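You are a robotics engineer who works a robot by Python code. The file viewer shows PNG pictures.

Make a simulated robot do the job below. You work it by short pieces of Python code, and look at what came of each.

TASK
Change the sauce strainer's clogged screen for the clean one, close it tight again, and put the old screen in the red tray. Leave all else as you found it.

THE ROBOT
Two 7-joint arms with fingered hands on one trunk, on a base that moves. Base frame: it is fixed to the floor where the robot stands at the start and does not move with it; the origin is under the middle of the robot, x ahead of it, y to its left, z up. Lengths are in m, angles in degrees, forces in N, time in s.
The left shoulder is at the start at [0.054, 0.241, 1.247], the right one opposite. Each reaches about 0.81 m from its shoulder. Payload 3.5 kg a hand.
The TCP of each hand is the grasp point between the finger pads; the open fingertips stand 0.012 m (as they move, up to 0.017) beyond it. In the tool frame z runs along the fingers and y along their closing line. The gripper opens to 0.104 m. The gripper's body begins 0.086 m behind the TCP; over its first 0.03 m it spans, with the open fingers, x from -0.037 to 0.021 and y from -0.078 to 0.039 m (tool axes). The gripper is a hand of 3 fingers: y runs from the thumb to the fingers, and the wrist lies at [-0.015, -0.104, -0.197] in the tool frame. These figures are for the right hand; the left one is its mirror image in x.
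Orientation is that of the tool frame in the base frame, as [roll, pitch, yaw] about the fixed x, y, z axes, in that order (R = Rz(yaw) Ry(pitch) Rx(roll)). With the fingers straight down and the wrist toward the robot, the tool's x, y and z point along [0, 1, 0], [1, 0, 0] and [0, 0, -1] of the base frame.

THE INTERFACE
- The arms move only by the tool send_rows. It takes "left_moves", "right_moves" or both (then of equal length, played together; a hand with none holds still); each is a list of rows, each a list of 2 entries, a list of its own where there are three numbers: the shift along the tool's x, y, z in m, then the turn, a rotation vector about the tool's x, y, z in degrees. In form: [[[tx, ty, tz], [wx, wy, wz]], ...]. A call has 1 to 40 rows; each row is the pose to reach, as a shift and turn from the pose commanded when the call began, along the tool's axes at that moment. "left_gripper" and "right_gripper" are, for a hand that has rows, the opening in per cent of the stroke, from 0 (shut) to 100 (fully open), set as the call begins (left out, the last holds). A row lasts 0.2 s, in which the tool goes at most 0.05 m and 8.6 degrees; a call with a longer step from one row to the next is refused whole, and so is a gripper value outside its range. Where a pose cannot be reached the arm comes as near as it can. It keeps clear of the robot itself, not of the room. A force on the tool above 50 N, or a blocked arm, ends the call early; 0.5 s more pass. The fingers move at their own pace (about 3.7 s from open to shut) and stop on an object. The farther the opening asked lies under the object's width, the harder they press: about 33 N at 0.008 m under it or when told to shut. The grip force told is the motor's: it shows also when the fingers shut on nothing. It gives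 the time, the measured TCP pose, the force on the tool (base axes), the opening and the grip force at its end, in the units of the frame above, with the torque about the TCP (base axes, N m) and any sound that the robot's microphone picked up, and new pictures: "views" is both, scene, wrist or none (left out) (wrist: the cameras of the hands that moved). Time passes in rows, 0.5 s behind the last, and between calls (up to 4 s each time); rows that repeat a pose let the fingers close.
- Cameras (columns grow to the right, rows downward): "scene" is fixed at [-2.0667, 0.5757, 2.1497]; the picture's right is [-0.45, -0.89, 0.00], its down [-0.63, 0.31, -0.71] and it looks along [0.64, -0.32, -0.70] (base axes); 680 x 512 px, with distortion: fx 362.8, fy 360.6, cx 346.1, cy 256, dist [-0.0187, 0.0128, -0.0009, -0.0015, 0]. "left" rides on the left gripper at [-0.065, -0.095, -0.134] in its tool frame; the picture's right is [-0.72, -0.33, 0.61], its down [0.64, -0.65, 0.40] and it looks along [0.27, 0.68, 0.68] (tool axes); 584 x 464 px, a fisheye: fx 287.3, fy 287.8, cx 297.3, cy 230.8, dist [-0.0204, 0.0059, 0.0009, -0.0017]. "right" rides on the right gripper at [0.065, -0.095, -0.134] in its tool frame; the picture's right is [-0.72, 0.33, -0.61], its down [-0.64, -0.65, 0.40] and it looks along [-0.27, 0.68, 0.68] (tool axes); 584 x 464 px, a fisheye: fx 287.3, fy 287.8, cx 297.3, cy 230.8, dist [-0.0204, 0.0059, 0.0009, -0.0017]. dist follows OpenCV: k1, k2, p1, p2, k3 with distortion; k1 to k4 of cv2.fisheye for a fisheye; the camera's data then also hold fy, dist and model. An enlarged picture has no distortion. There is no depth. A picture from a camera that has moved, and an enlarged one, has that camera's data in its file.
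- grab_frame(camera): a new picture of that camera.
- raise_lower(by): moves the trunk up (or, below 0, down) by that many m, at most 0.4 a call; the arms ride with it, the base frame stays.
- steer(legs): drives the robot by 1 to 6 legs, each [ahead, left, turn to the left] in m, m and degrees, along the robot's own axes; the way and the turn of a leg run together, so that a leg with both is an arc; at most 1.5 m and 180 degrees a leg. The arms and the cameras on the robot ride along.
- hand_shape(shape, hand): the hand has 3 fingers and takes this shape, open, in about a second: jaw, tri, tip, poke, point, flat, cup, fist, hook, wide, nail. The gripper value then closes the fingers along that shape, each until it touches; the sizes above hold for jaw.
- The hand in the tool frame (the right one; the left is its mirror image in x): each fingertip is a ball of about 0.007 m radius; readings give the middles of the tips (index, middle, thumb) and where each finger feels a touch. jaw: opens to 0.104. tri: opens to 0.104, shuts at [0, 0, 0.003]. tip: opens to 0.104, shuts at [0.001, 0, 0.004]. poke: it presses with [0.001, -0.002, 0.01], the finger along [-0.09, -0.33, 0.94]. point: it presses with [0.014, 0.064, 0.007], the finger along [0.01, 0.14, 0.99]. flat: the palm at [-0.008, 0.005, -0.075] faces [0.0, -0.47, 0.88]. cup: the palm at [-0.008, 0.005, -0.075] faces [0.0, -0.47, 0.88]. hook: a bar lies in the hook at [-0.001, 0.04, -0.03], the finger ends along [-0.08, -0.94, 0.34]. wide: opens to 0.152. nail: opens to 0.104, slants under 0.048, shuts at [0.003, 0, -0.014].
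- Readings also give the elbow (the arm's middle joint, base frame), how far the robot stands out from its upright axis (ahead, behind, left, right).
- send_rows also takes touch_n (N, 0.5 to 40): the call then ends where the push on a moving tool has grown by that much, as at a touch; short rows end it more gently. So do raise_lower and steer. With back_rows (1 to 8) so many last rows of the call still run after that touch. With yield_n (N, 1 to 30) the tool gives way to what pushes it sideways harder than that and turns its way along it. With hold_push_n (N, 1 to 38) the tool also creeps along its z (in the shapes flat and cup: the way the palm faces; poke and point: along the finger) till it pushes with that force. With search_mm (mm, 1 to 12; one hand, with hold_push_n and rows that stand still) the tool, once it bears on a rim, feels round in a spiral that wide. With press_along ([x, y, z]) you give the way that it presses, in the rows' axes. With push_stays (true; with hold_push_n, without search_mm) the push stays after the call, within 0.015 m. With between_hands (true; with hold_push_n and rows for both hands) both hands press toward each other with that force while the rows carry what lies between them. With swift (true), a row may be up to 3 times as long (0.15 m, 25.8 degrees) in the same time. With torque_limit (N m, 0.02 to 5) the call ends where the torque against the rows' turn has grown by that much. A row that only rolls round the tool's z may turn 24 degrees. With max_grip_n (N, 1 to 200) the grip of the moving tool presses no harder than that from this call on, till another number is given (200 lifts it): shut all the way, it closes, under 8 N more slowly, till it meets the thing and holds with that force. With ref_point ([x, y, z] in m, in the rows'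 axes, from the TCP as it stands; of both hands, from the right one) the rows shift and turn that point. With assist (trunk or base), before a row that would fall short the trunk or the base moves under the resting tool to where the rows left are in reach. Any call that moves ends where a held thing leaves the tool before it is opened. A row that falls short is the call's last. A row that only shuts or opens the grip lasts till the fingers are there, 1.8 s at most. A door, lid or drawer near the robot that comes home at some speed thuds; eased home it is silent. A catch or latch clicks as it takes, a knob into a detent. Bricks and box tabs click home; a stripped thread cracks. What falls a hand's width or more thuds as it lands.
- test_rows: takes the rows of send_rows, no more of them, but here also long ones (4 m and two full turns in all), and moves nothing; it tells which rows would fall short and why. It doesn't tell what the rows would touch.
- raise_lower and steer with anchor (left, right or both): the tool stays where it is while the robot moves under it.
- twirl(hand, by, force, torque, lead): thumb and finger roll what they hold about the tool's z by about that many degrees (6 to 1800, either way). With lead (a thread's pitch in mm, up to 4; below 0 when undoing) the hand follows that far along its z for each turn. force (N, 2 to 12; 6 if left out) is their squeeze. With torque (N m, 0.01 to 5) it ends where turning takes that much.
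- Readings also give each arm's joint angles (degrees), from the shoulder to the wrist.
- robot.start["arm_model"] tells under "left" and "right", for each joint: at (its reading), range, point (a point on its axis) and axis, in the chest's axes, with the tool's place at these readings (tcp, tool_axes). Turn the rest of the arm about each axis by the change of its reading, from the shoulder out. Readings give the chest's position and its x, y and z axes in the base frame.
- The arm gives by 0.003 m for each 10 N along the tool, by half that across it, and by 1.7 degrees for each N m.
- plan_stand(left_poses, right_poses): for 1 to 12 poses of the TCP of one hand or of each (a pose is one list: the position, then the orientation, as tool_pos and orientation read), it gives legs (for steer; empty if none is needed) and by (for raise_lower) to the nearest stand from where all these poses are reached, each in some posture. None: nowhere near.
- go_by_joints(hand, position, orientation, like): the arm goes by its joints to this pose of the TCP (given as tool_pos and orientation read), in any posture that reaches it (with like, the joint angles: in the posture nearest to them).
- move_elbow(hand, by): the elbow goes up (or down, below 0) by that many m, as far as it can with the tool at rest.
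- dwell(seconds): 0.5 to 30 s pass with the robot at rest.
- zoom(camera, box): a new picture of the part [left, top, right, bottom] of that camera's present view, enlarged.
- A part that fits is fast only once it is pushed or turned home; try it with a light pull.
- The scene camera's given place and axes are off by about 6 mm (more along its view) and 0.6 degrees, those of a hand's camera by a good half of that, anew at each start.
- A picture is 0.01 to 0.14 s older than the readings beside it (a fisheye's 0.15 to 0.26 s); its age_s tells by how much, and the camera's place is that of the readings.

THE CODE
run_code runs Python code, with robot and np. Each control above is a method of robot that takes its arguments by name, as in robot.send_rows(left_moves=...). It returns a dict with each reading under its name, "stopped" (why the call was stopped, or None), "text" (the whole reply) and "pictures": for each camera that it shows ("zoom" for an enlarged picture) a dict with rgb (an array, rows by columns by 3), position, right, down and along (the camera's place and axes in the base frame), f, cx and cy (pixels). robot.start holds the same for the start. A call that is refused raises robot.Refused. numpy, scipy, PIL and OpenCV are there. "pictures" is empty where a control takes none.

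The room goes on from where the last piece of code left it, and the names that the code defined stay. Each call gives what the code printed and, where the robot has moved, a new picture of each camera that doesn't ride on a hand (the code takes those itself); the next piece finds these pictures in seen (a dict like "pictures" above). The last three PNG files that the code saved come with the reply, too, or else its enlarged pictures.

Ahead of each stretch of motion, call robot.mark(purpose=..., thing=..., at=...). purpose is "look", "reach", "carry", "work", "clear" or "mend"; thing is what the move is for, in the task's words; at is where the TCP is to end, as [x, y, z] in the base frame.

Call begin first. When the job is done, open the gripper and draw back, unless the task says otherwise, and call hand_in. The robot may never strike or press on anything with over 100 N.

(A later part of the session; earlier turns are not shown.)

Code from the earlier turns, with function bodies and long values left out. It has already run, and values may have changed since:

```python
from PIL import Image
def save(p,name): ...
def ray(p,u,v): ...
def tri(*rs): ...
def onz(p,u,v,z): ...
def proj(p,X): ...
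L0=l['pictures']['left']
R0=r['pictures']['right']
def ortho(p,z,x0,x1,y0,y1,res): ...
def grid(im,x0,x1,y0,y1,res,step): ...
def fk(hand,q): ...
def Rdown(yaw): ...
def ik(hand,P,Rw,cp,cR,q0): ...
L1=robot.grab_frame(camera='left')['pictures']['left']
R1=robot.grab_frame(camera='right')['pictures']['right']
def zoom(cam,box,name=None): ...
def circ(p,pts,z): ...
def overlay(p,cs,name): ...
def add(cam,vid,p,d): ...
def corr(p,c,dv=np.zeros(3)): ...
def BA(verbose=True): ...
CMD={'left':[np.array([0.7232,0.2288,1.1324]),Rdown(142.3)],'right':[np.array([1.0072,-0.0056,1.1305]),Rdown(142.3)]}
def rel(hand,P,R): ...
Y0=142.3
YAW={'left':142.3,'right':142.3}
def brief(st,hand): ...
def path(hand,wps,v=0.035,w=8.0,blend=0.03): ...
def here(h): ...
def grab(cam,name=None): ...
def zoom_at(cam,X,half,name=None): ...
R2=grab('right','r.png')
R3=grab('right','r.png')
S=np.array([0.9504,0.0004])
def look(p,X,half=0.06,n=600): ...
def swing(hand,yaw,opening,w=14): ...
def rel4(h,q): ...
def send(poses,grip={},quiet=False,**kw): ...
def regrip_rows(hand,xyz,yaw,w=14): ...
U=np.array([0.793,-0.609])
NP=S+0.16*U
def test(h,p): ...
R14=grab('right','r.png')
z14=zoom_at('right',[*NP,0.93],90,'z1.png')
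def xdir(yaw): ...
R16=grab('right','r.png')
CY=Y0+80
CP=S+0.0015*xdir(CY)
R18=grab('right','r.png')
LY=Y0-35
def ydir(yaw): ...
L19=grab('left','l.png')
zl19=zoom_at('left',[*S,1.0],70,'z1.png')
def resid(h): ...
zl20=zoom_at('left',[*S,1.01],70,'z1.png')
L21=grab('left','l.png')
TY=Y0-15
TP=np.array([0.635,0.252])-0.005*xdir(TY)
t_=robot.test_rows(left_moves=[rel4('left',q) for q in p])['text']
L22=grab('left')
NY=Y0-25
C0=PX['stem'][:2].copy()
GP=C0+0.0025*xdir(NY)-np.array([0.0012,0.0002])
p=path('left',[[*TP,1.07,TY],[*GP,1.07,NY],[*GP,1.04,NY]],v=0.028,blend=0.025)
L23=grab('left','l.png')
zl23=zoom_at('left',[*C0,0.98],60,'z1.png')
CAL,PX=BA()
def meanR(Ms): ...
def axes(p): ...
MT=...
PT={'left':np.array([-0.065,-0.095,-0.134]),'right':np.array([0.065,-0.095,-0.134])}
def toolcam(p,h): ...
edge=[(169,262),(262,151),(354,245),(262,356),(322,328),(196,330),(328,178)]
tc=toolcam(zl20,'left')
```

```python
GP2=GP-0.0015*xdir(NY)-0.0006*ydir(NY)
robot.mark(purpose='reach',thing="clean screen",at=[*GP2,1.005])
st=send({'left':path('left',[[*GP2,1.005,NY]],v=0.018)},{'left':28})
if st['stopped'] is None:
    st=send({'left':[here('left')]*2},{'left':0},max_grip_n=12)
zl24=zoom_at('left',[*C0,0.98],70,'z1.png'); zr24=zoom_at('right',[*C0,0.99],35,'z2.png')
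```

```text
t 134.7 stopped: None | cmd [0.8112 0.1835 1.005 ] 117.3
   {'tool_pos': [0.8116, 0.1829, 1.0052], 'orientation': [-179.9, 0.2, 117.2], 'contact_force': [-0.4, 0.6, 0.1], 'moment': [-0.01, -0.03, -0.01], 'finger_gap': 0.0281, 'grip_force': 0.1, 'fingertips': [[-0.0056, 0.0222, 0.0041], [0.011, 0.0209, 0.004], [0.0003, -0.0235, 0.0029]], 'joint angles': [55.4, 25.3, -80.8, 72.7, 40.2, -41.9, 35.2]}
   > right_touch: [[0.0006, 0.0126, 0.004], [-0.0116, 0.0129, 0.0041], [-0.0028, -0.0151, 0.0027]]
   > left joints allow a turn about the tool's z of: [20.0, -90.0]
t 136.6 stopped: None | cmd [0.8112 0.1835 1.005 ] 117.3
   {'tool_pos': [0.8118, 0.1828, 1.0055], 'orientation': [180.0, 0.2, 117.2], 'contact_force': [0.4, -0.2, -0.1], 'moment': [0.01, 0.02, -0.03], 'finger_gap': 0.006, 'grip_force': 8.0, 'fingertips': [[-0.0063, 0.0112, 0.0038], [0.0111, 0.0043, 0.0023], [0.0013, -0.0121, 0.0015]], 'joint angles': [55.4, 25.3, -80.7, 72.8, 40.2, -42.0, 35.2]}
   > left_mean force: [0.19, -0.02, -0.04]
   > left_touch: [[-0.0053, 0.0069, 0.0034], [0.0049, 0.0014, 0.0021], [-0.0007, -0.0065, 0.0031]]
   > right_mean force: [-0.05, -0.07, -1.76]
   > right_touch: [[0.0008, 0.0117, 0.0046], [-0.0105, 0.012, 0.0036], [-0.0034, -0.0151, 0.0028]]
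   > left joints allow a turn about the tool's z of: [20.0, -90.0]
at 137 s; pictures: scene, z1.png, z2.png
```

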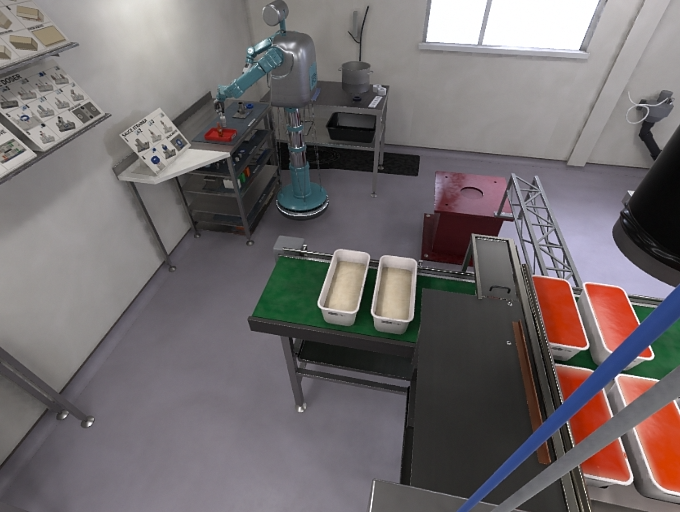

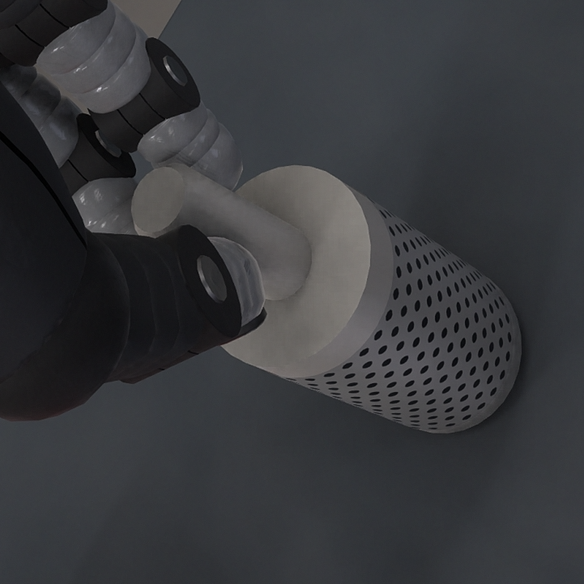

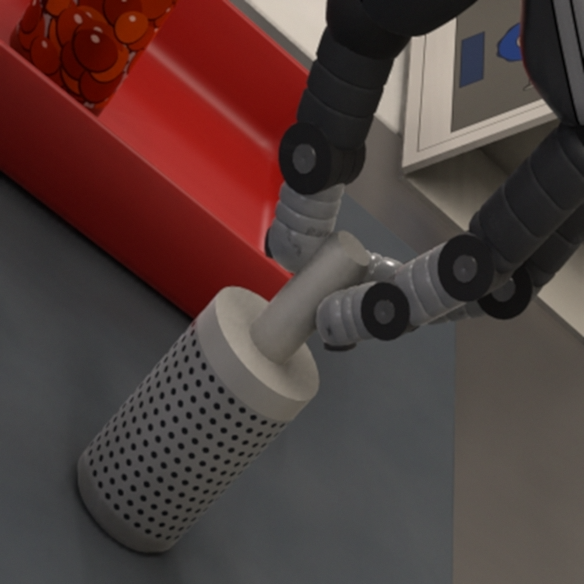

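```python
AX=np.array([0.9496,0.0004])
IP=AX+0.002*xdir(LY)-np.array([0.0018,0.0004])
robot.mark(purpose='carry',thing="clean screen",at=[*IP,1.024])
p=path('left',[[*GP2,1.04,NY],[*(GP2*0.7+IP*0.3),1.135,NY-3],[*IP,1.135,LY],[*IP,1.112,LY]],v=0.022,blend=0.03)
st=send({'left':list(p)+[p[-1]]})
L25=grab('left'); zl25=zoom_at('left',[*S,1.04],65,'z1.png'); zr25=zoom_at('right',[*S,1.045],60,'z2.png'); zs25=zoom('scene',[225,85,257,117],'z3.png')
```

```text
t 140.3 stopped: None | cmd [0.9472 0.0019 1.112 ] 107.3
   {'tool_pos': [0.9476, 0.0018, 1.1125], 'orientation': [179.9, -0.2, 107.4], 'contact_force': [0.0, -0.3, -0.6], 'moment': [0.0, -0.03, 0.02], 'finger_gap': 0.006, 'grip_force': 12.1, 'fingertips': [[-0.0063, 0.0112, 0.0038], [0.0108, 0.0028, 0.0015], [0.0005, -0.0109, 0.0023]], 'joint angles': [65.0, 0.4, -82.3, 75.5, 38.1, -62.1, 44.5]}
   > left_touch: [[-0.0043, 0.0068, 0.004], -, [-0.002, -0.0059, 0.0031]]
   > right_touch: [[0.0011, 0.0122, 0.0043], [-0.0119, 0.0119, 0.0042], [-0.0028, -0.0156, 0.0036]]
   > left joints allow a turn about the tool's z of: [70.0, -60.0]
at 140 s; pictures: scene, z1.png, z2.png, z3.png
```

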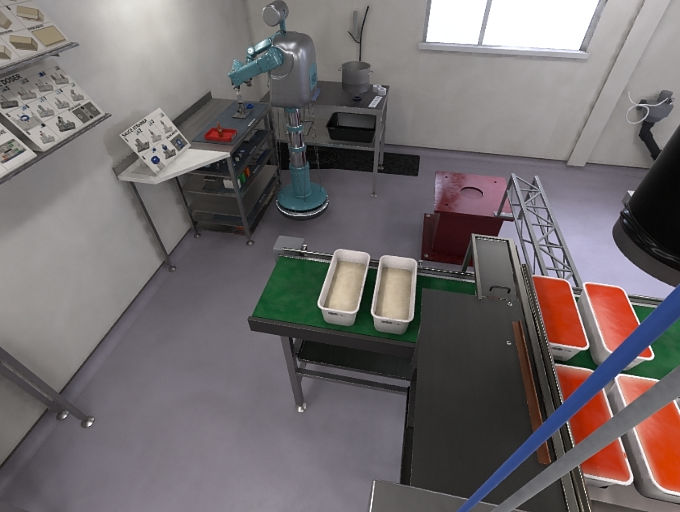

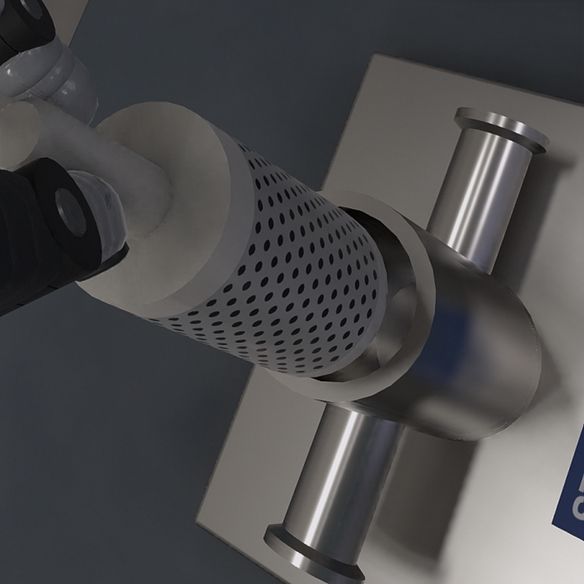

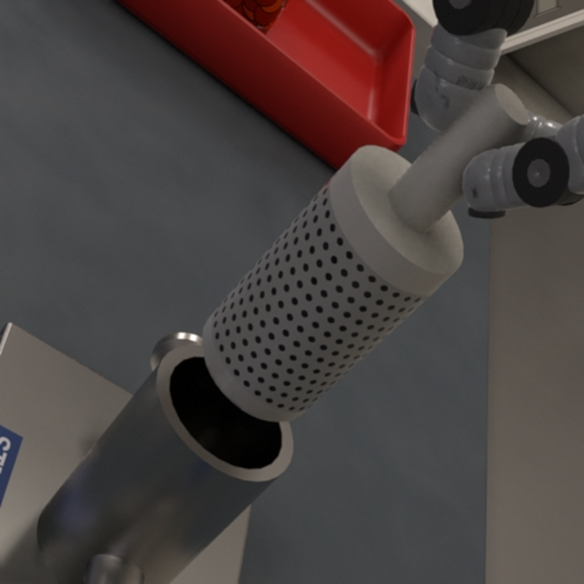

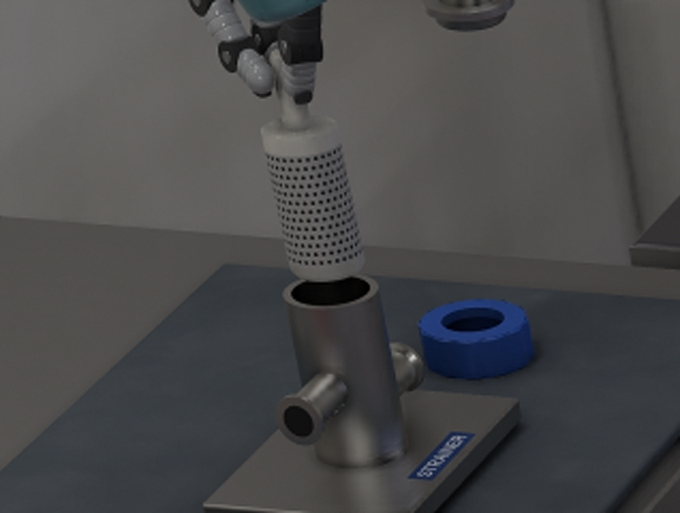

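```python
def side(p,X,half=0.055,n=660,gain=1.6):
    q=look(p,X,half,n); im=np.clip(q['rgb'].astype(float)*gain,0,255).astype(np.uint8); q['rgb']=im; return q
a=side(corr(zl25,CAL['left']),[*AX,1.04]); b=side(corr(zr25,CAL['right']),[*AX,1.04])
cs=[(*AX,1.0055,0.024),(*AX,1.0055,0.0198),(*AX,1.019,0.0183),(*AX,1.087,0.0183)]
overlay(a,cs,'o1.png'); overlay(b,cs,'o2.png')
Image.fromarray(np.hstack([a['rgb'],b['rgb']])).save('o3.png')
print(a['right'],b['right'])
cl=corr(zl25,CAL['left']); cr=corr(zr25,CAL['right'])
print('rim L',circ(cl,[(345,190),(412,229),(435,298),(414,365),(352,401),(290,388)],1.0055),circ(cl,[(345,207),(398,238),(419,298),(400,352),(345,383)],1.0055))
print('top L',circ(cl,[(160,101),(212,127),(231,185),(200,270),(130,308),(85,292)],1.087))
print('rim R',circ(cr,[(156,380),(185,346),(180,433),(258,481),(294,445)],1.0055))
print('top R',circ(cr,[(350,172),(373,146),(375,233),(438,274),(463,246)],1.087))
```

```text
[ 0.7579 -0.6524  0.    ] [ 0.8499  0.5269 -0.    ]
rim L (array([ 0.9477, -0.    ]), 0.0236, 0.00016) (array([ 0.9475, -0.0002]), 0.0197, 7e-05)
top L (array([0.948, 0.001]), 0.0187, 0.00018)
rim R (array([0.9479, 0.0038]), 0.0242, 0.00037)
top R (array([0.9431, 0.0105]), 0.02, 0.0008)
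at 140 s; pictures: o1.png, o2.png, o3.png
```

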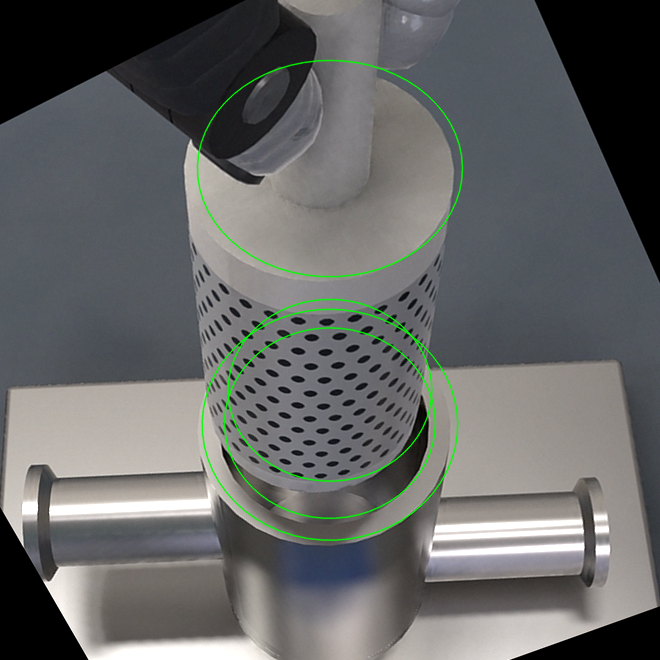

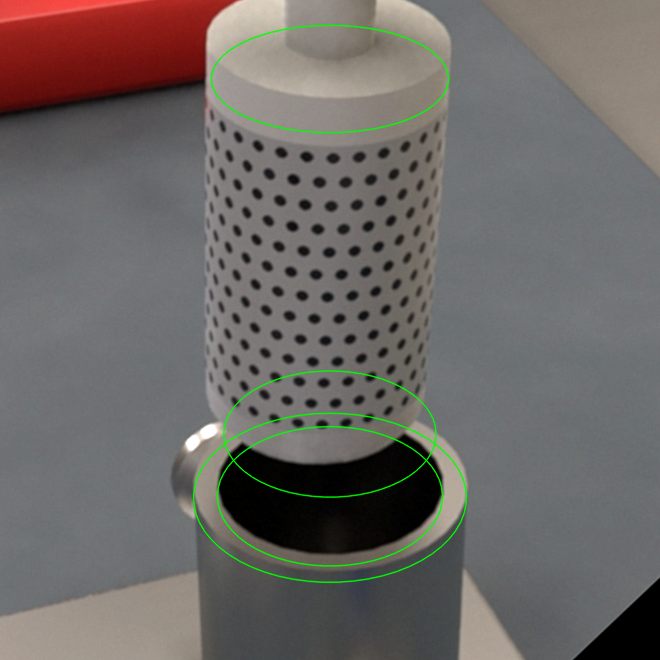

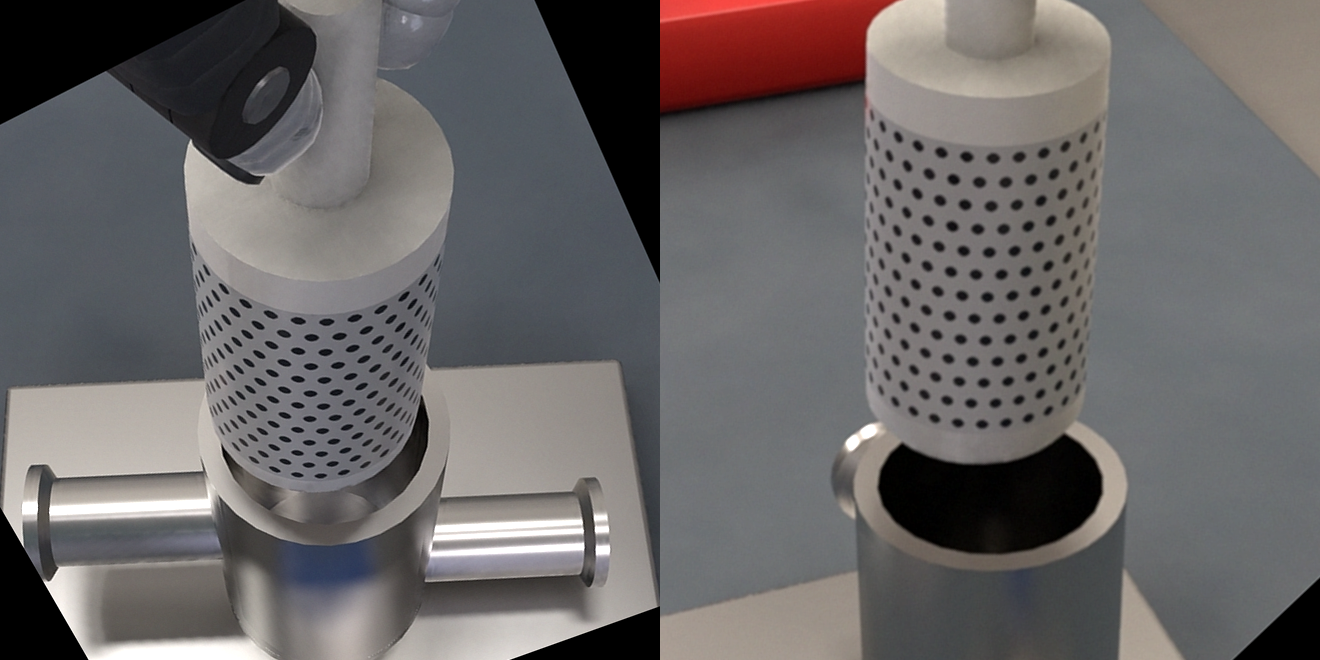

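```python
d0=np.array([0.0028,0.0004]); d1=np.array([0.0,-0.0002])
rows=[[*(IP+d0),1.110,LY]]
for z in list(np.arange(1.107,1.094,-0.003))+list(np.arange(1.091,1.030,-0.0048))+list(np.arange(1.030,1.0165,-0.002)):
    f=np.clip((1.097-z)/0.07,0,1); rows.append([*(IP+d0*(1-f)+d1*f),z,LY])
print(len(rows))
robot.mark(purpose='carry',thing="clean screen",at=[*(IP+d1),1.0235])
st=send({'left':rows},touch_n=3)
zl26=zoom_at('left',[*S,1.01],65,'z1.png'); zr26=zoom_at('right',[*S,1.02],45,'z2.png')
```

```text
26
t 146.0 stopped: stopped in row 26 (left hand): the force on the tool changed by as much as was asked; the commanded pose now lies on the row's line, as far along as the tool got | cmd [0.9496 0.0027 1.0244] 107.4
   {'tool_pos': [0.9496, 0.0027, 1.0244], 'orientation': [179.8, -0.1, 107.4], 'contact_force': [-0.1, -0.3, 0.8], 'moment': [0.02, 0.01, 0.01], 'finger_gap': 0.006, 'grip_force': 11.7, 'fingertips': [[-0.0063, 0.0112, 0.0038], [0.0108, 0.0028, 0.0015], [-0.0007, -0.0122, 0.0026]], 'joint angles': [57.7, -3.1, -86.5, 62.1, 33.0, -49.6, 43.7]}
   > left_touch: [[-0.0041, 0.0071, 0.0042], -, [-0.0024, -0.0062, 0.0031]]
   > right_touch: [[0.0008, 0.0119, 0.0037], [-0.0132, 0.0134, 0.0039], [-0.004, -0.0149, 0.0027]]
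   > left joints allow a turn about the tool's z of: [30.0, -50.0]
   > stopped in row 26 (left hand): the force on the tool changed by as much as was asked; the commanded pose now lies on the row's line, as far along as the tool got
at 146 s; pictures: scene, z1.png, z2.png
```

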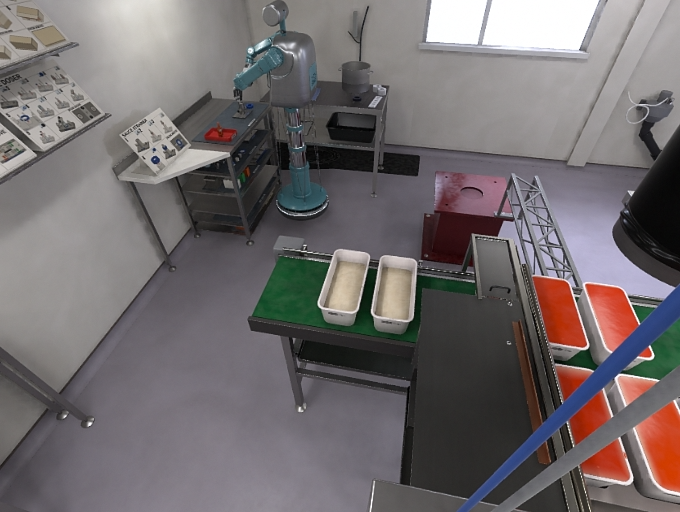

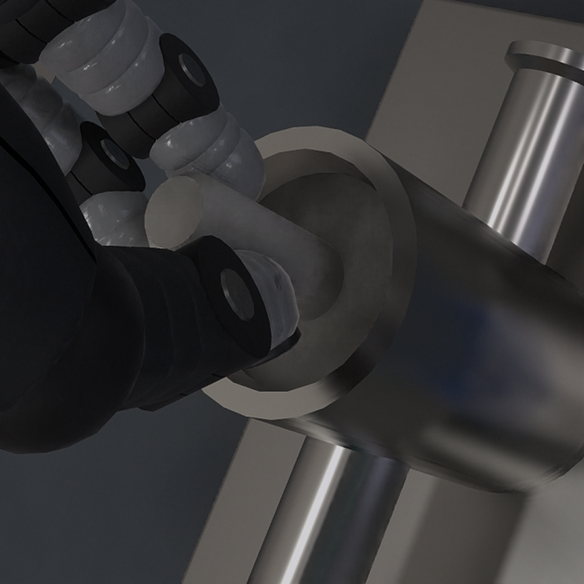

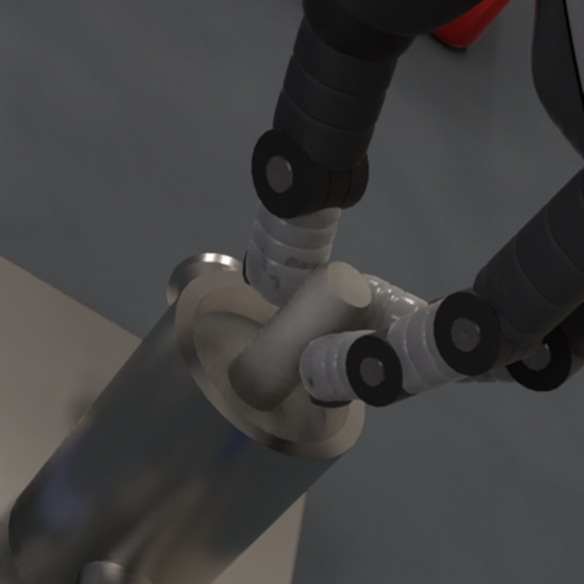

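```python
CMD['left']=[np.array([*(IP+d1),1.0237]),Rdown(LY)]; YAW['left']=LY
PK=S-0.31*U
robot.mark(purpose='clear',thing="clean screen",at=[*PK,1.10])
st=send({'left':[here('left')]},{'left':36},quiet=True); print(st['stopped'],st['left_fingertips'])
CP2=CP+0.0028*xdir(CY)
pl=path('left',[[*IP,1.10,LY],[*PK,1.10,Y0-42]],v=0.03,blend=0.035)
pr=[here('right')]*6+list(path('right',[[*CP2,1.098,CY],[*CP2,1.076,CY]],v=0.024,blend=0.012))
t_=robot.test_rows(left_moves=[rel4('left',q) for q in pl])['text']; t2=robot.test_rows(right_moves=[rel4('right',q) for q in pr])['text']; print(t_,t2,len(pl),len(pr))
if t_.startswith('every'):
    robot.mark(purpose='carry',thing="sauce strainer's cap",at=[*CP2,1.029])
    st=send({'left':pl,'right':pr},{'left':70})
L27=grab('left'); zl27=zoom_at('left',[*S,1.04],42,'z1.png'); zr27=zoom_at('right',[*S,1.04],70,'z2.png'); zs27=zoom('scene',[225,82,257,114],'z3.png')
```

```text
None [[-0.0056, 0.0261, 0.0038], [0.011, 0.0256, 0.0032], [-0.0012, -0.0276, 0.0031]]
every row is in reach
left fingertips at the last pose, as now bent (base frame): [[0.732, 0.188, 1.096], [0.728, 0.205, 1.096], [0.679, 0.183, 1.097]] every row is in reach
right fingertips at the last pose, as now bent (base frame): [[0.933, 0.006, 1.073], [0.946, 0.017, 1.074], [0.96, -0.018, 1.074]] 15 18
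t 151.5 stopped: None | cmd [0.7046 0.1892 1.1   ] 100.3
   {'tool_pos': [0.7059, 0.1906, 1.0991], 'orientation': [179.9, 0.1, 100.5], 'contact_force': [-0.2, 0.0, -0.4], 'moment': [-0.01, -0.02, -0.03], 'finger_gap': 0.0713, 'grip_force': 0.0, 'fingertips': [[-0.0061, 0.0424, 0.0048], [0.0107, 0.0436, 0.004], [-0.0005, -0.0449, 0.0039]], 'joint angles': [62.5, 51.2, -80.8, 99.5, 64.5, -43.4, 9.7]}
   > right_touch: [[0.0006, 0.0118, 0.0046], [-0.0113, 0.0131, 0.0045], [-0.0027, -0.0146, 0.0026]]
   > left joints allow a turn about the tool's z of: [120.0, -170.0]
   > right joints allow a turn about the tool's z of: [10.0, -70.0]
t 151.5 stopped: None | cmd [ 0.9472 -0.0025  1.076 ] 222.3
   {'tool_pos': [0.9443, -0.004, 1.0768], 'orientation': [-179.9, -0.1, -137.6], 'contact_force': [-0.7, 0.5, -2.2], 'moment': [-0.03, 0.04, -0.04], 'finger_gap': 0.0168, 'grip_force': 32.9, 'fingertips': [[0.003, 0.0147, 0.0039], [-0.0117, 0.0171, 0.0039], [-0.0035, -0.0191, 0.0022]], 'joint angles': [80.1, 35.0, -107.4, 80.4, -63.3, 37.5, 127.1]}
   > right_touch: [[0.0006, 0.0118, 0.0046], [-0.0113, 0.0131, 0.0045], [-0.0027, -0.0146, 0.0026]]
   > left joints allow a turn about the tool's z of: [120.0, -170.0]
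   > right joints allow a turn about the tool's z of: [10.0, -70.0]
at 152 s; pictures: scene, z1.png, z2.png, z3.png
```

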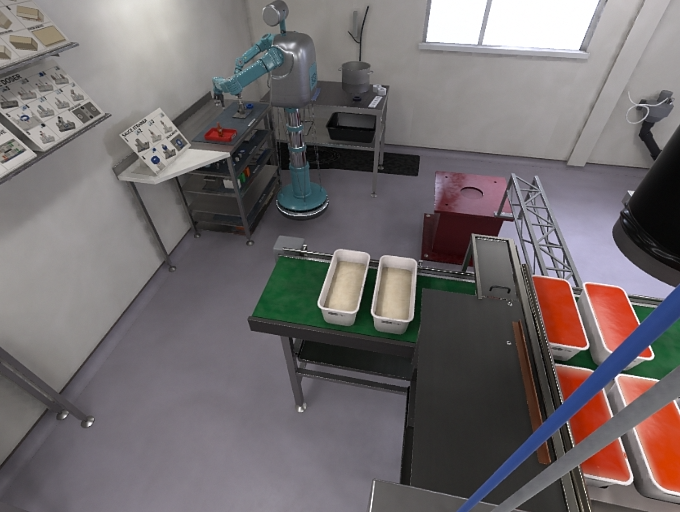

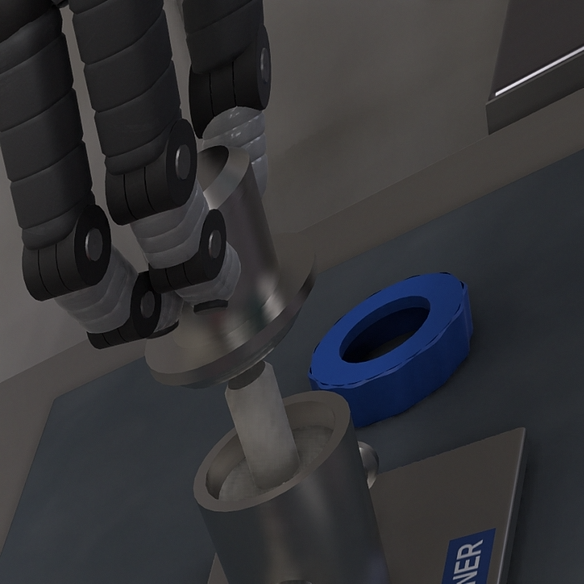

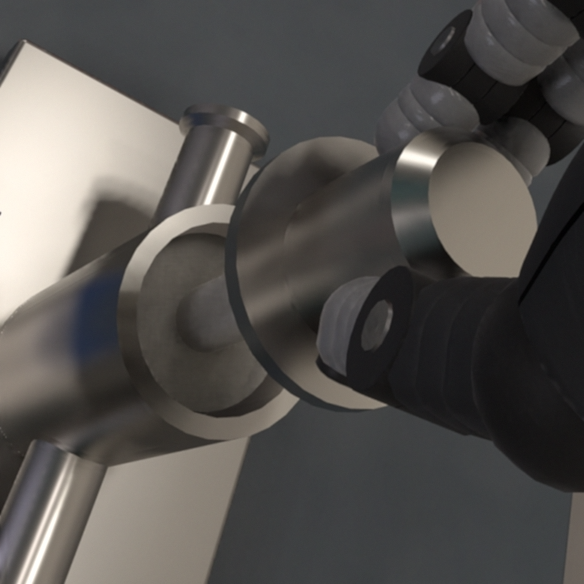

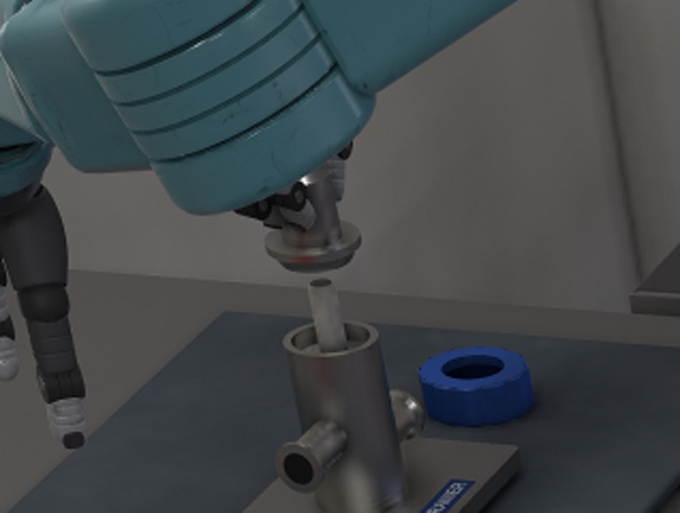

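```python
cl=corr(zl27,CAL['left']); cr=corr(zr27,CAL['right'])
a=side(cl,[*AX,1.04],0.055,660,2.4); b=side(cr,[*AX,1.04],0.055,660,1.5)
cs=[(*AX,1.006,0.024),(*AX,1.057,0.024),(*AX,1.093,0.0103)]
overlay(a,cs,'o1.png'); overlay(b,cs,'o2.png')
Image.fromarray(np.hstack([a['rgb'],b['rgb']])).save('o3.png')
print(a['right'],b['right'])
```

```text
[-0.3172 -0.9484  0.    ] [ 0.9983  0.0578 -0.    ]
at 152 s; pictures: o1.png, o2.png, o3.png
```

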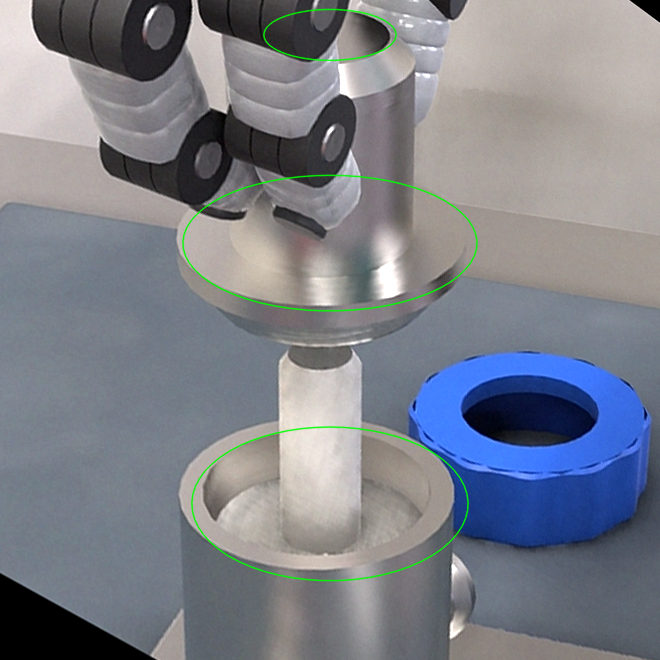

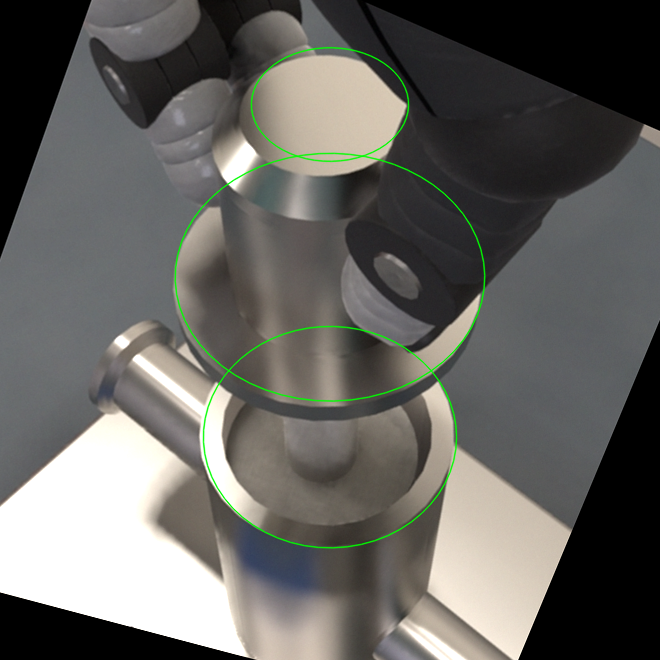

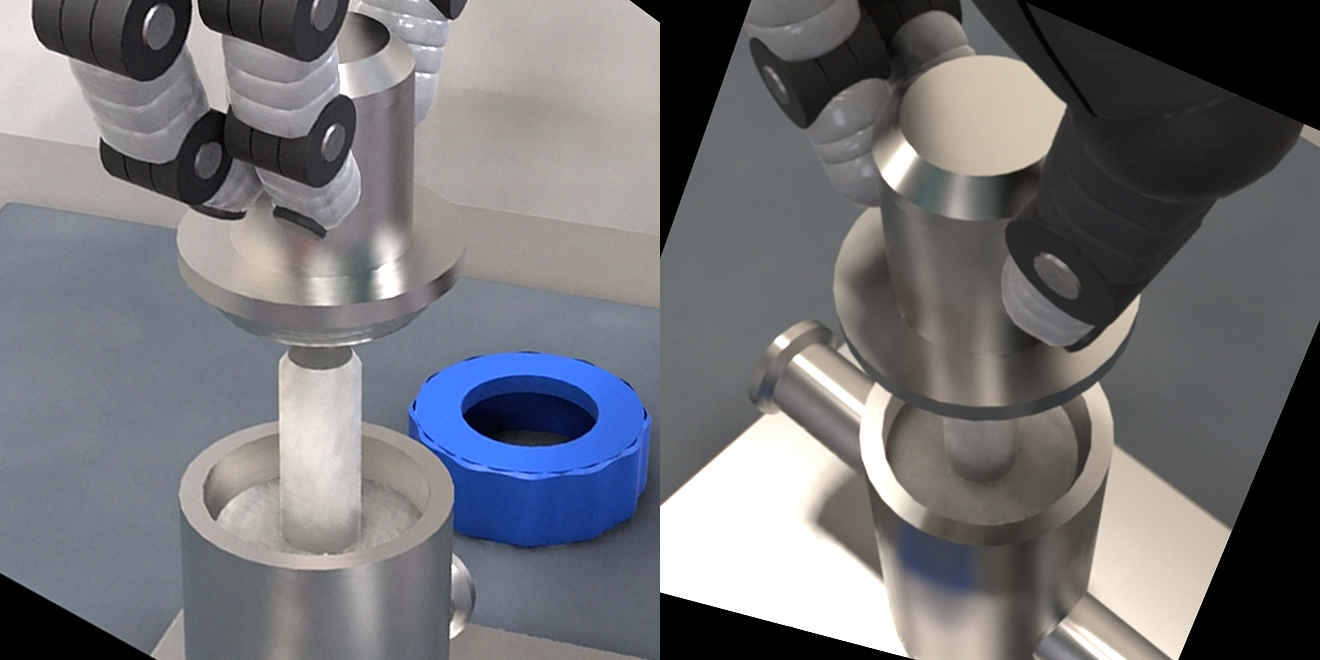

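```python
CP3=CP2+np.array([-0.0001,0.0009])
rows=[[*CP3,z,CY] for z in list(np.arange(1.073,1.058,-0.003))+list(np.arange(1.056,1.038,-0.004))+list(np.arange(1.037,1.0215,-0.002))]
robot.mark(purpose='carry',thing="sauce strainer's cap",at=[*CP3,1.029])
st=send({'right':rows},touch_n=8); print(len(rows))
zl28=zoom_at('left',[*S,1.02],36); zr28=zoom_at('right',[*S,1.02],80)
Image.fromarray(np.hstack([side(corr(zl28,CAL['left']),[*AX,1.015],0.045,600,2.4)['rgb'],side(corr(zr28,CAL['right']),[*AX,1.015],0.045,600,1.6)['rgb']])).save('o1.png')
```

```text
t 155.7 stopped: stopped in row 18 (right hand): the force on the tool changed by as much as was asked; the commanded pose now lies on the row's line, as far along as the tool got | cmd [ 0.9452 -0.0029  1.0307] 222.3
   {'tool_pos': [0.9452, -0.0029, 1.0307], 'orientation': [-180.0, -0.1, -137.7], 'contact_force': [0.4, -0.1, -0.8], 'moment': [-0.02, 0.08, 0.0], 'finger_gap': 0.0171, 'grip_force': 33.0, 'fingertips': [[0.003, 0.0147, 0.0039], [-0.013, 0.0158, 0.0035], [-0.0019, -0.0203, 0.0028]], 'joint angles': [73.5, 31.9, -105.9, 73.2, -62.0, 35.9, 120.8]}
   > right_touch: [[0.001, 0.0119, 0.0033], [-0.0103, 0.0135, 0.0037], [-0.0014, -0.0144, 0.0025]]
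   > right joints allow a turn about the tool's z of: [10.0, -50.0]
   > stopped in row 18 (right hand): the force on the tool changed by as much as was asked; the commanded pose now lies on the row's line, as far along as the tool got
18
at 156 s; pictures: scene, o1.png
```

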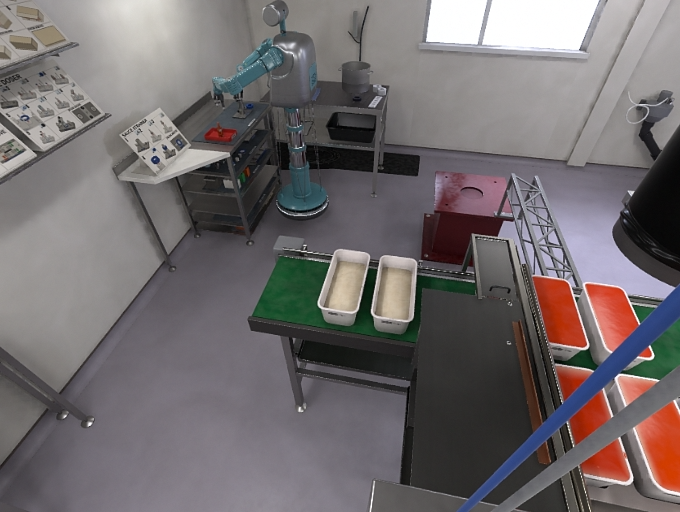

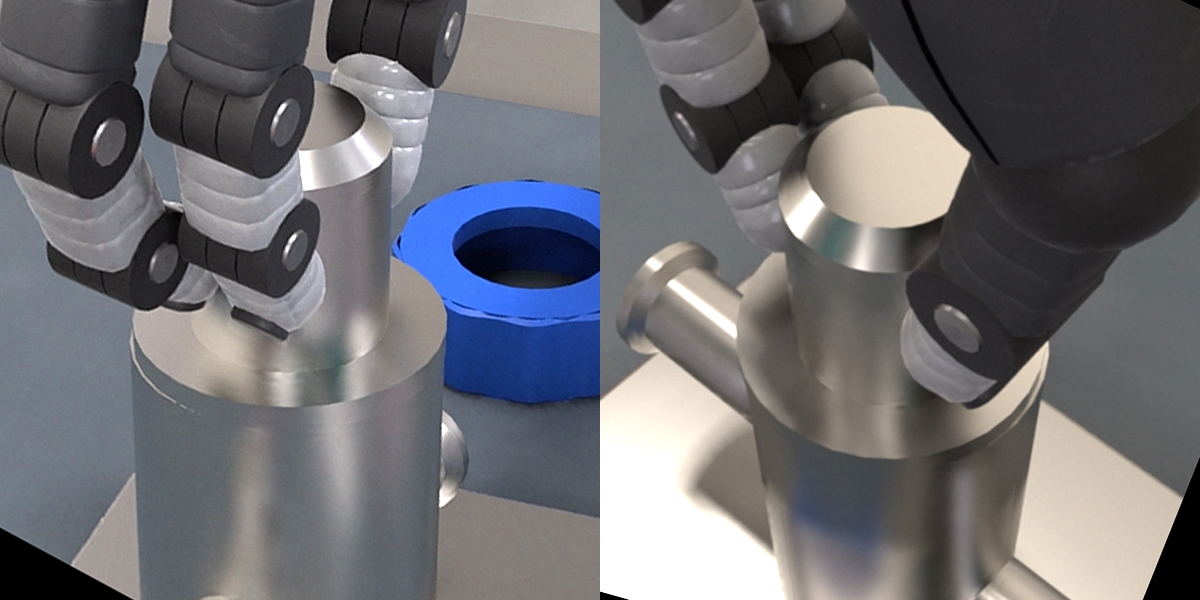

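```python
CMD['right']=[np.array([*CP3,1.0293]),Rdown(CY)]; YAW['right']=CY
p=path('right',[[*CP3,1.085,CY],[*(NP-0.02*U),1.075,Y0+72],[*NP,0.975,Y0+70],[*NP,0.923,Y0+70]],v=0.028,blend=0.025)
t_=robot.test_rows(right_moves=[rel4('right',q) for q in p])['text']; print(t_,len(p))
if t_.startswith('every'):
    robot.mark(purpose='clear',thing="sauce strainer's cap",at=[*CP3,1.03])
    st=send({'right':[here('right')]},{'right':50},quiet=True)
    robot.mark(purpose='reach',thing="sauce strainer's blue nut",at=[*NP,0.923])
    st=send({'right':p},{'right':80})
R29=grab('right','r.png'); zr29=zoom_at('right',[*NP,0.92],90,'z1.png')
zl29=zoom_at('left',[*S,1.02],36)
Image.fromarray(side(corr(zl29,CAL['left']),[*AX,1.015],0.045,600,2.4)['rgb']).save('o1.png')
```

```text
every row is in reach
right fingertips at the last pose, as now bent (base frame): [[1.066, -0.087, 0.92], [1.079, -0.077, 0.92], [1.089, -0.114, 0.921]] 14
t 160.5 stopped: None | cmd [ 1.0773 -0.097   0.923 ] 212.3
   {'tool_pos': [1.0783, -0.0973, 0.9245], 'orientation': [-179.8, 0.2, -147.2], 'contact_force': [0.2, 0.1, 0.4], 'moment': [0.04, -0.01, 0.0], 'finger_gap': 0.081, 'grip_force': 0.1, 'fingertips': [[0.0059, 0.0478, 0.0038], [-0.0118, 0.0475, 0.0031], [0.0003, -0.0506, 0.0027]], 'joint angles': [54.5, 34.3, -91.7, 41.2, -45.4, 44.7, 85.1]}
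   > right joints allow a turn about the tool's z of: [30.0, -10.0]
at 161 s; pictures: scene, r.png, z1.png, o1.png
```

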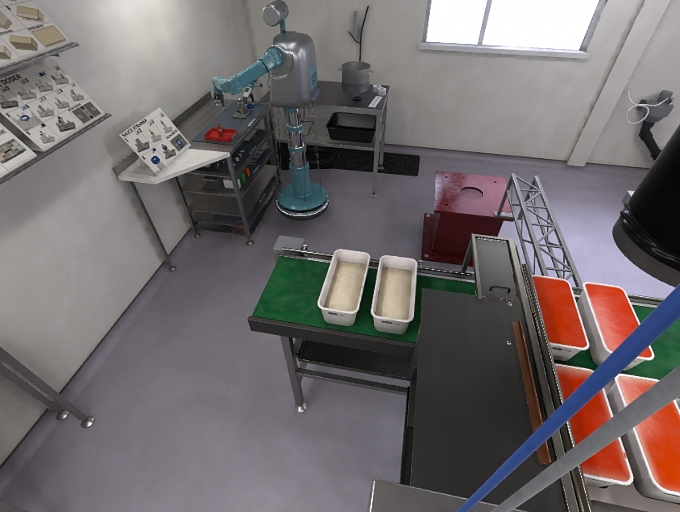

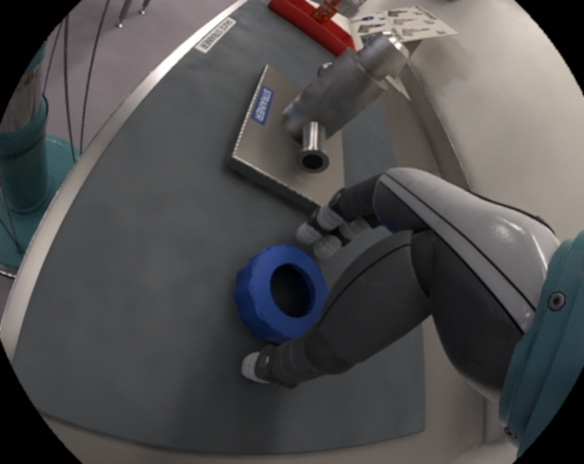

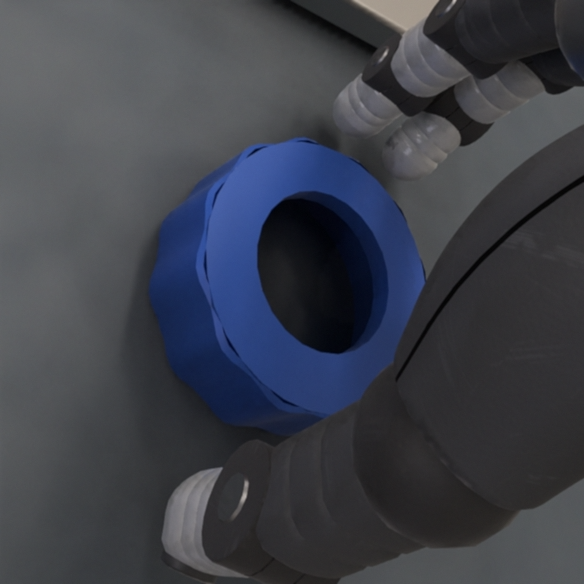

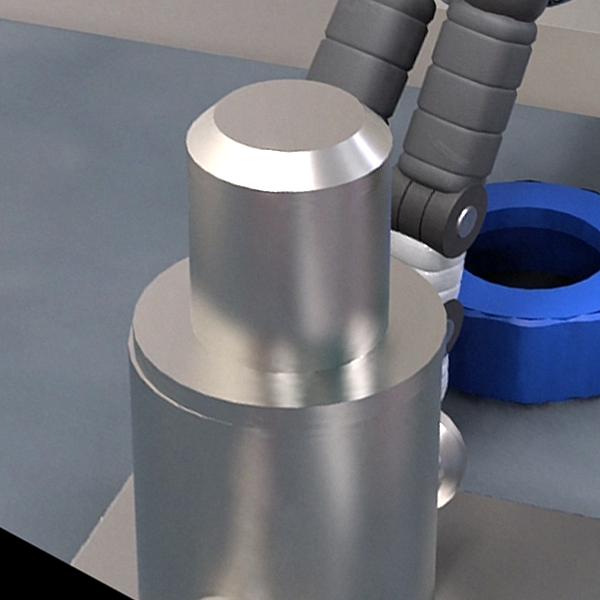

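```python
print(circ(toolcam(z14,'right'),[(276,235),(325,177),(407,275),(355,340)],-0.008), circ(toolcam(zr29,'right'),[(257,255),(308,191),(387,280),(330,353)],-0.0065))
st=send({'right':[here('right')]*2},{'right':0})
p=path('right',[[*NP,0.99,Y0+70],[*(NP-0.04*U),1.092,Y0+80],[*S,1.092,Y0+100],[*S,1.068,Y0+100]],v=0.028,blend=0.025)
t_=robot.test_rows(right_moves=[rel4('right',q) for q in p])['text']; print(t_,len(p))
if t_.startswith('every') and st['right_finger_gap']>0.035:
    robot.mark(purpose='carry',thing="sauce strainer's blue nut",at=[*S,1.017])
    st=send({'right':p})
zl30=zoom_at('left',[*S,1.04],42); zr30=zoom_at('right',[*S,1.04],85)
a=side(corr(zl30,CAL['left']),[*AX,1.04],0.055,660,2.4); b=side(corr(zr30,CAL['right']),[*AX,1.04],0.055,660,1.5)
Image.fromarray(np.hstack([a['rgb'],b['rgb']])).save('o3.png'); print(a['right'],b['right'])
```

```text
(array([ 0.0014, -0.0001]), 0.0167, 1e-05) (array([ 0.0022, -0.0009]), 0.0165, 6e-05)
t 162.6 stopped: None | cmd [ 1.0773 -0.097   0.923 ] 212.3
   {'tool_pos': [1.0782, -0.0973, 0.9246], 'orientation': [-179.7, 0.2, -147.2], 'contact_force': [0.2, -0.3, 0.3], 'moment': [-0.04, 0.02, 0.0], 'finger_gap': 0.0445, 'grip_force': 32.5, 'fingertips': [[0.0049, 0.0317, 0.0045], [-0.0116, 0.0299, 0.0049], [-0.0004, -0.0337, 0.0033]], 'joint angles': [54.5, 34.4, -91.8, 41.4, -45.5, 44.6, 85.2]}
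   > left_mean force: [-0.04, 0.07, -0.13]
   > right_mean force: [0.09, -0.09, -0.12]
   > right_touch: [[0.0056, 0.0283, 0.0034], [-0.0106, 0.0258, 0.004], [-0.0001, -0.029, 0.0035]]
   > right joints allow a turn about the tool's z of: [30.0, -10.0]
every row is in reach
right fingertips at the last pose, as now bent (base frame): [[0.918, 0.009, 1.064], [0.928, 0.024, 1.064], [0.979, -0.016, 1.066]] 13
t 165.6 stopped: None | cmd [0.9504 0.0004 1.068 ] 242.3
   {'tool_pos': [0.9483, -0.0001, 1.0697], 'orientation': [-179.8, -0.1, -117.4], 'contact_force': [0.0, 0.6, 0.0], 'moment': [0.01, 0.02, 0.02], 'finger_gap': 0.0432, 'grip_force': 32.6, 'fingertips': [[0.0049, 0.0317, 0.0045], [-0.0109, 0.031, 0.0049], [0.0, -0.0328, 0.0025]], 'joint angles': [74.9, 27.9, -98.9, 64.3, -57.0, 56.9, 100.0]}
   > right_touch: [[0.0058, 0.0276, 0.0045], [-0.0103, 0.0258, 0.0043], [-0.0003, -0.0289, 0.003]]
   > right joints allow a turn about the tool's z of: [30.0, -40.0]
[-0.317  -0.9484  0.    ] [ 0.9054  0.4246 -0.    ]
at 166 s; pictures: scene, o3.png
```

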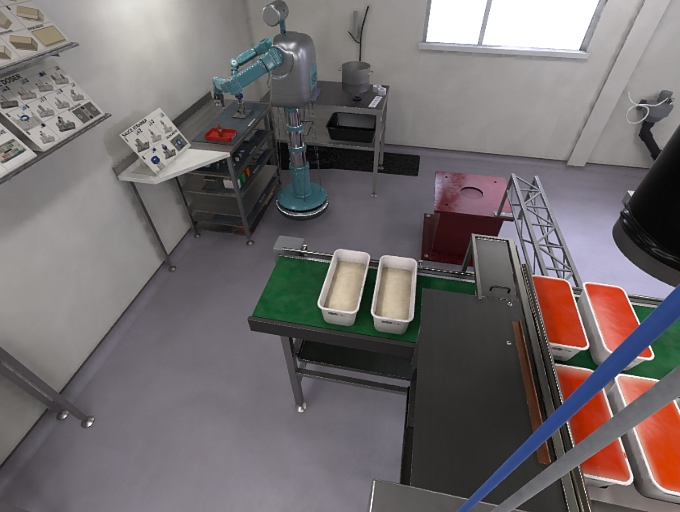

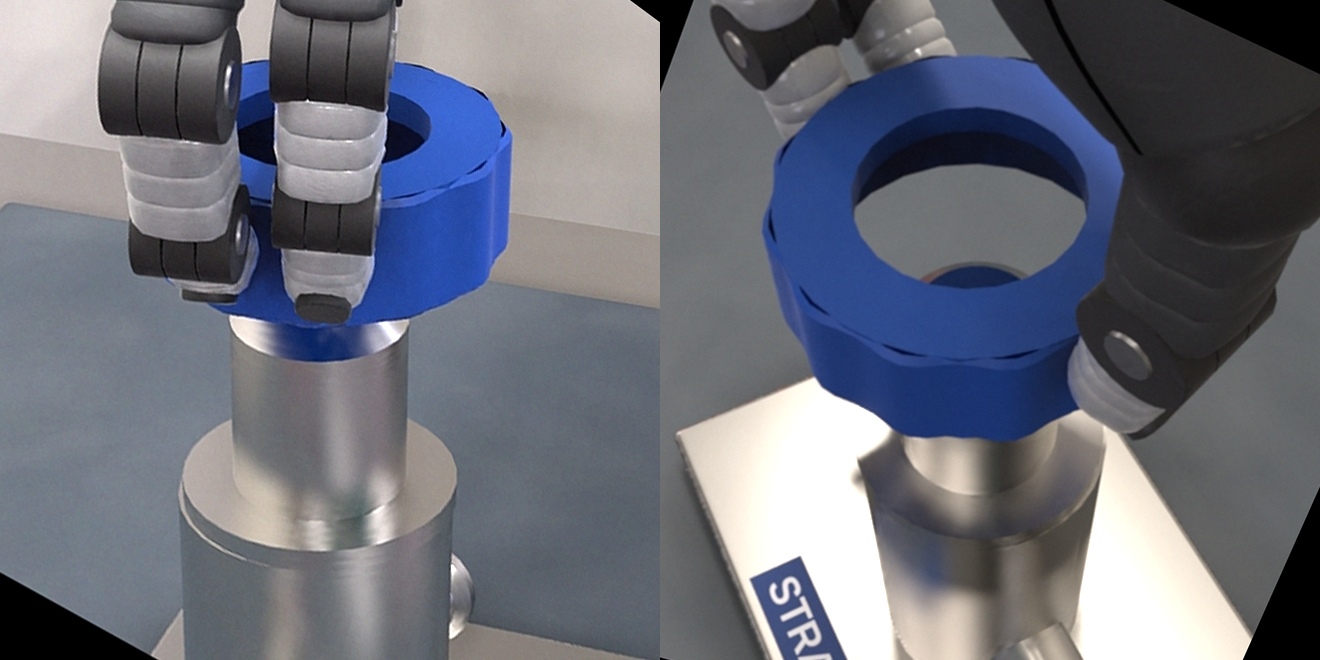

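```python
S2=S+np.array([0.0003,0.0012])
down=[[*S2,z,Y0+100] for z in (1.055,1.04,1.017)]
for end in (-80,-50,-20,10):
    n=int(np.ceil((100-end)/8.2))
    seq=down+[[*S,1.016,Y0+a] for a in np.linspace(100,end,n+1)[1:]]
    print(end); test('right',seq)
print(st['right_elbow'])
```

```text
-80
every row is in reach
right fingertips at the last pose, as now bent (base frame): [[0.98, -0.01, 1.013], [0.971, -0.024, 1.013], [0.92, 0.014, 1.013]]
-50
every row is in reach
right fingertips at the last pose, as now bent (base frame): [[0.981, 0.007, 1.013], [0.979, -0.01, 1.013], [0.916, -0.002, 1.013]]
-20
every row is in reach
right fingertips at the last pose, as now bent (base frame): [[0.973, 0.021, 1.012], [0.98, 0.006, 1.013], [0.921, -0.019, 1.013]]
10
every row is in reach
right fingertips at the last pose, as now bent (base frame): [[0.958, 0.03, 1.012], [0.973, 0.021, 1.012], [0.934, -0.03, 1.014]]
[1.0219, -0.2968, 1.3687]
at 166 s; pictures: scene
```

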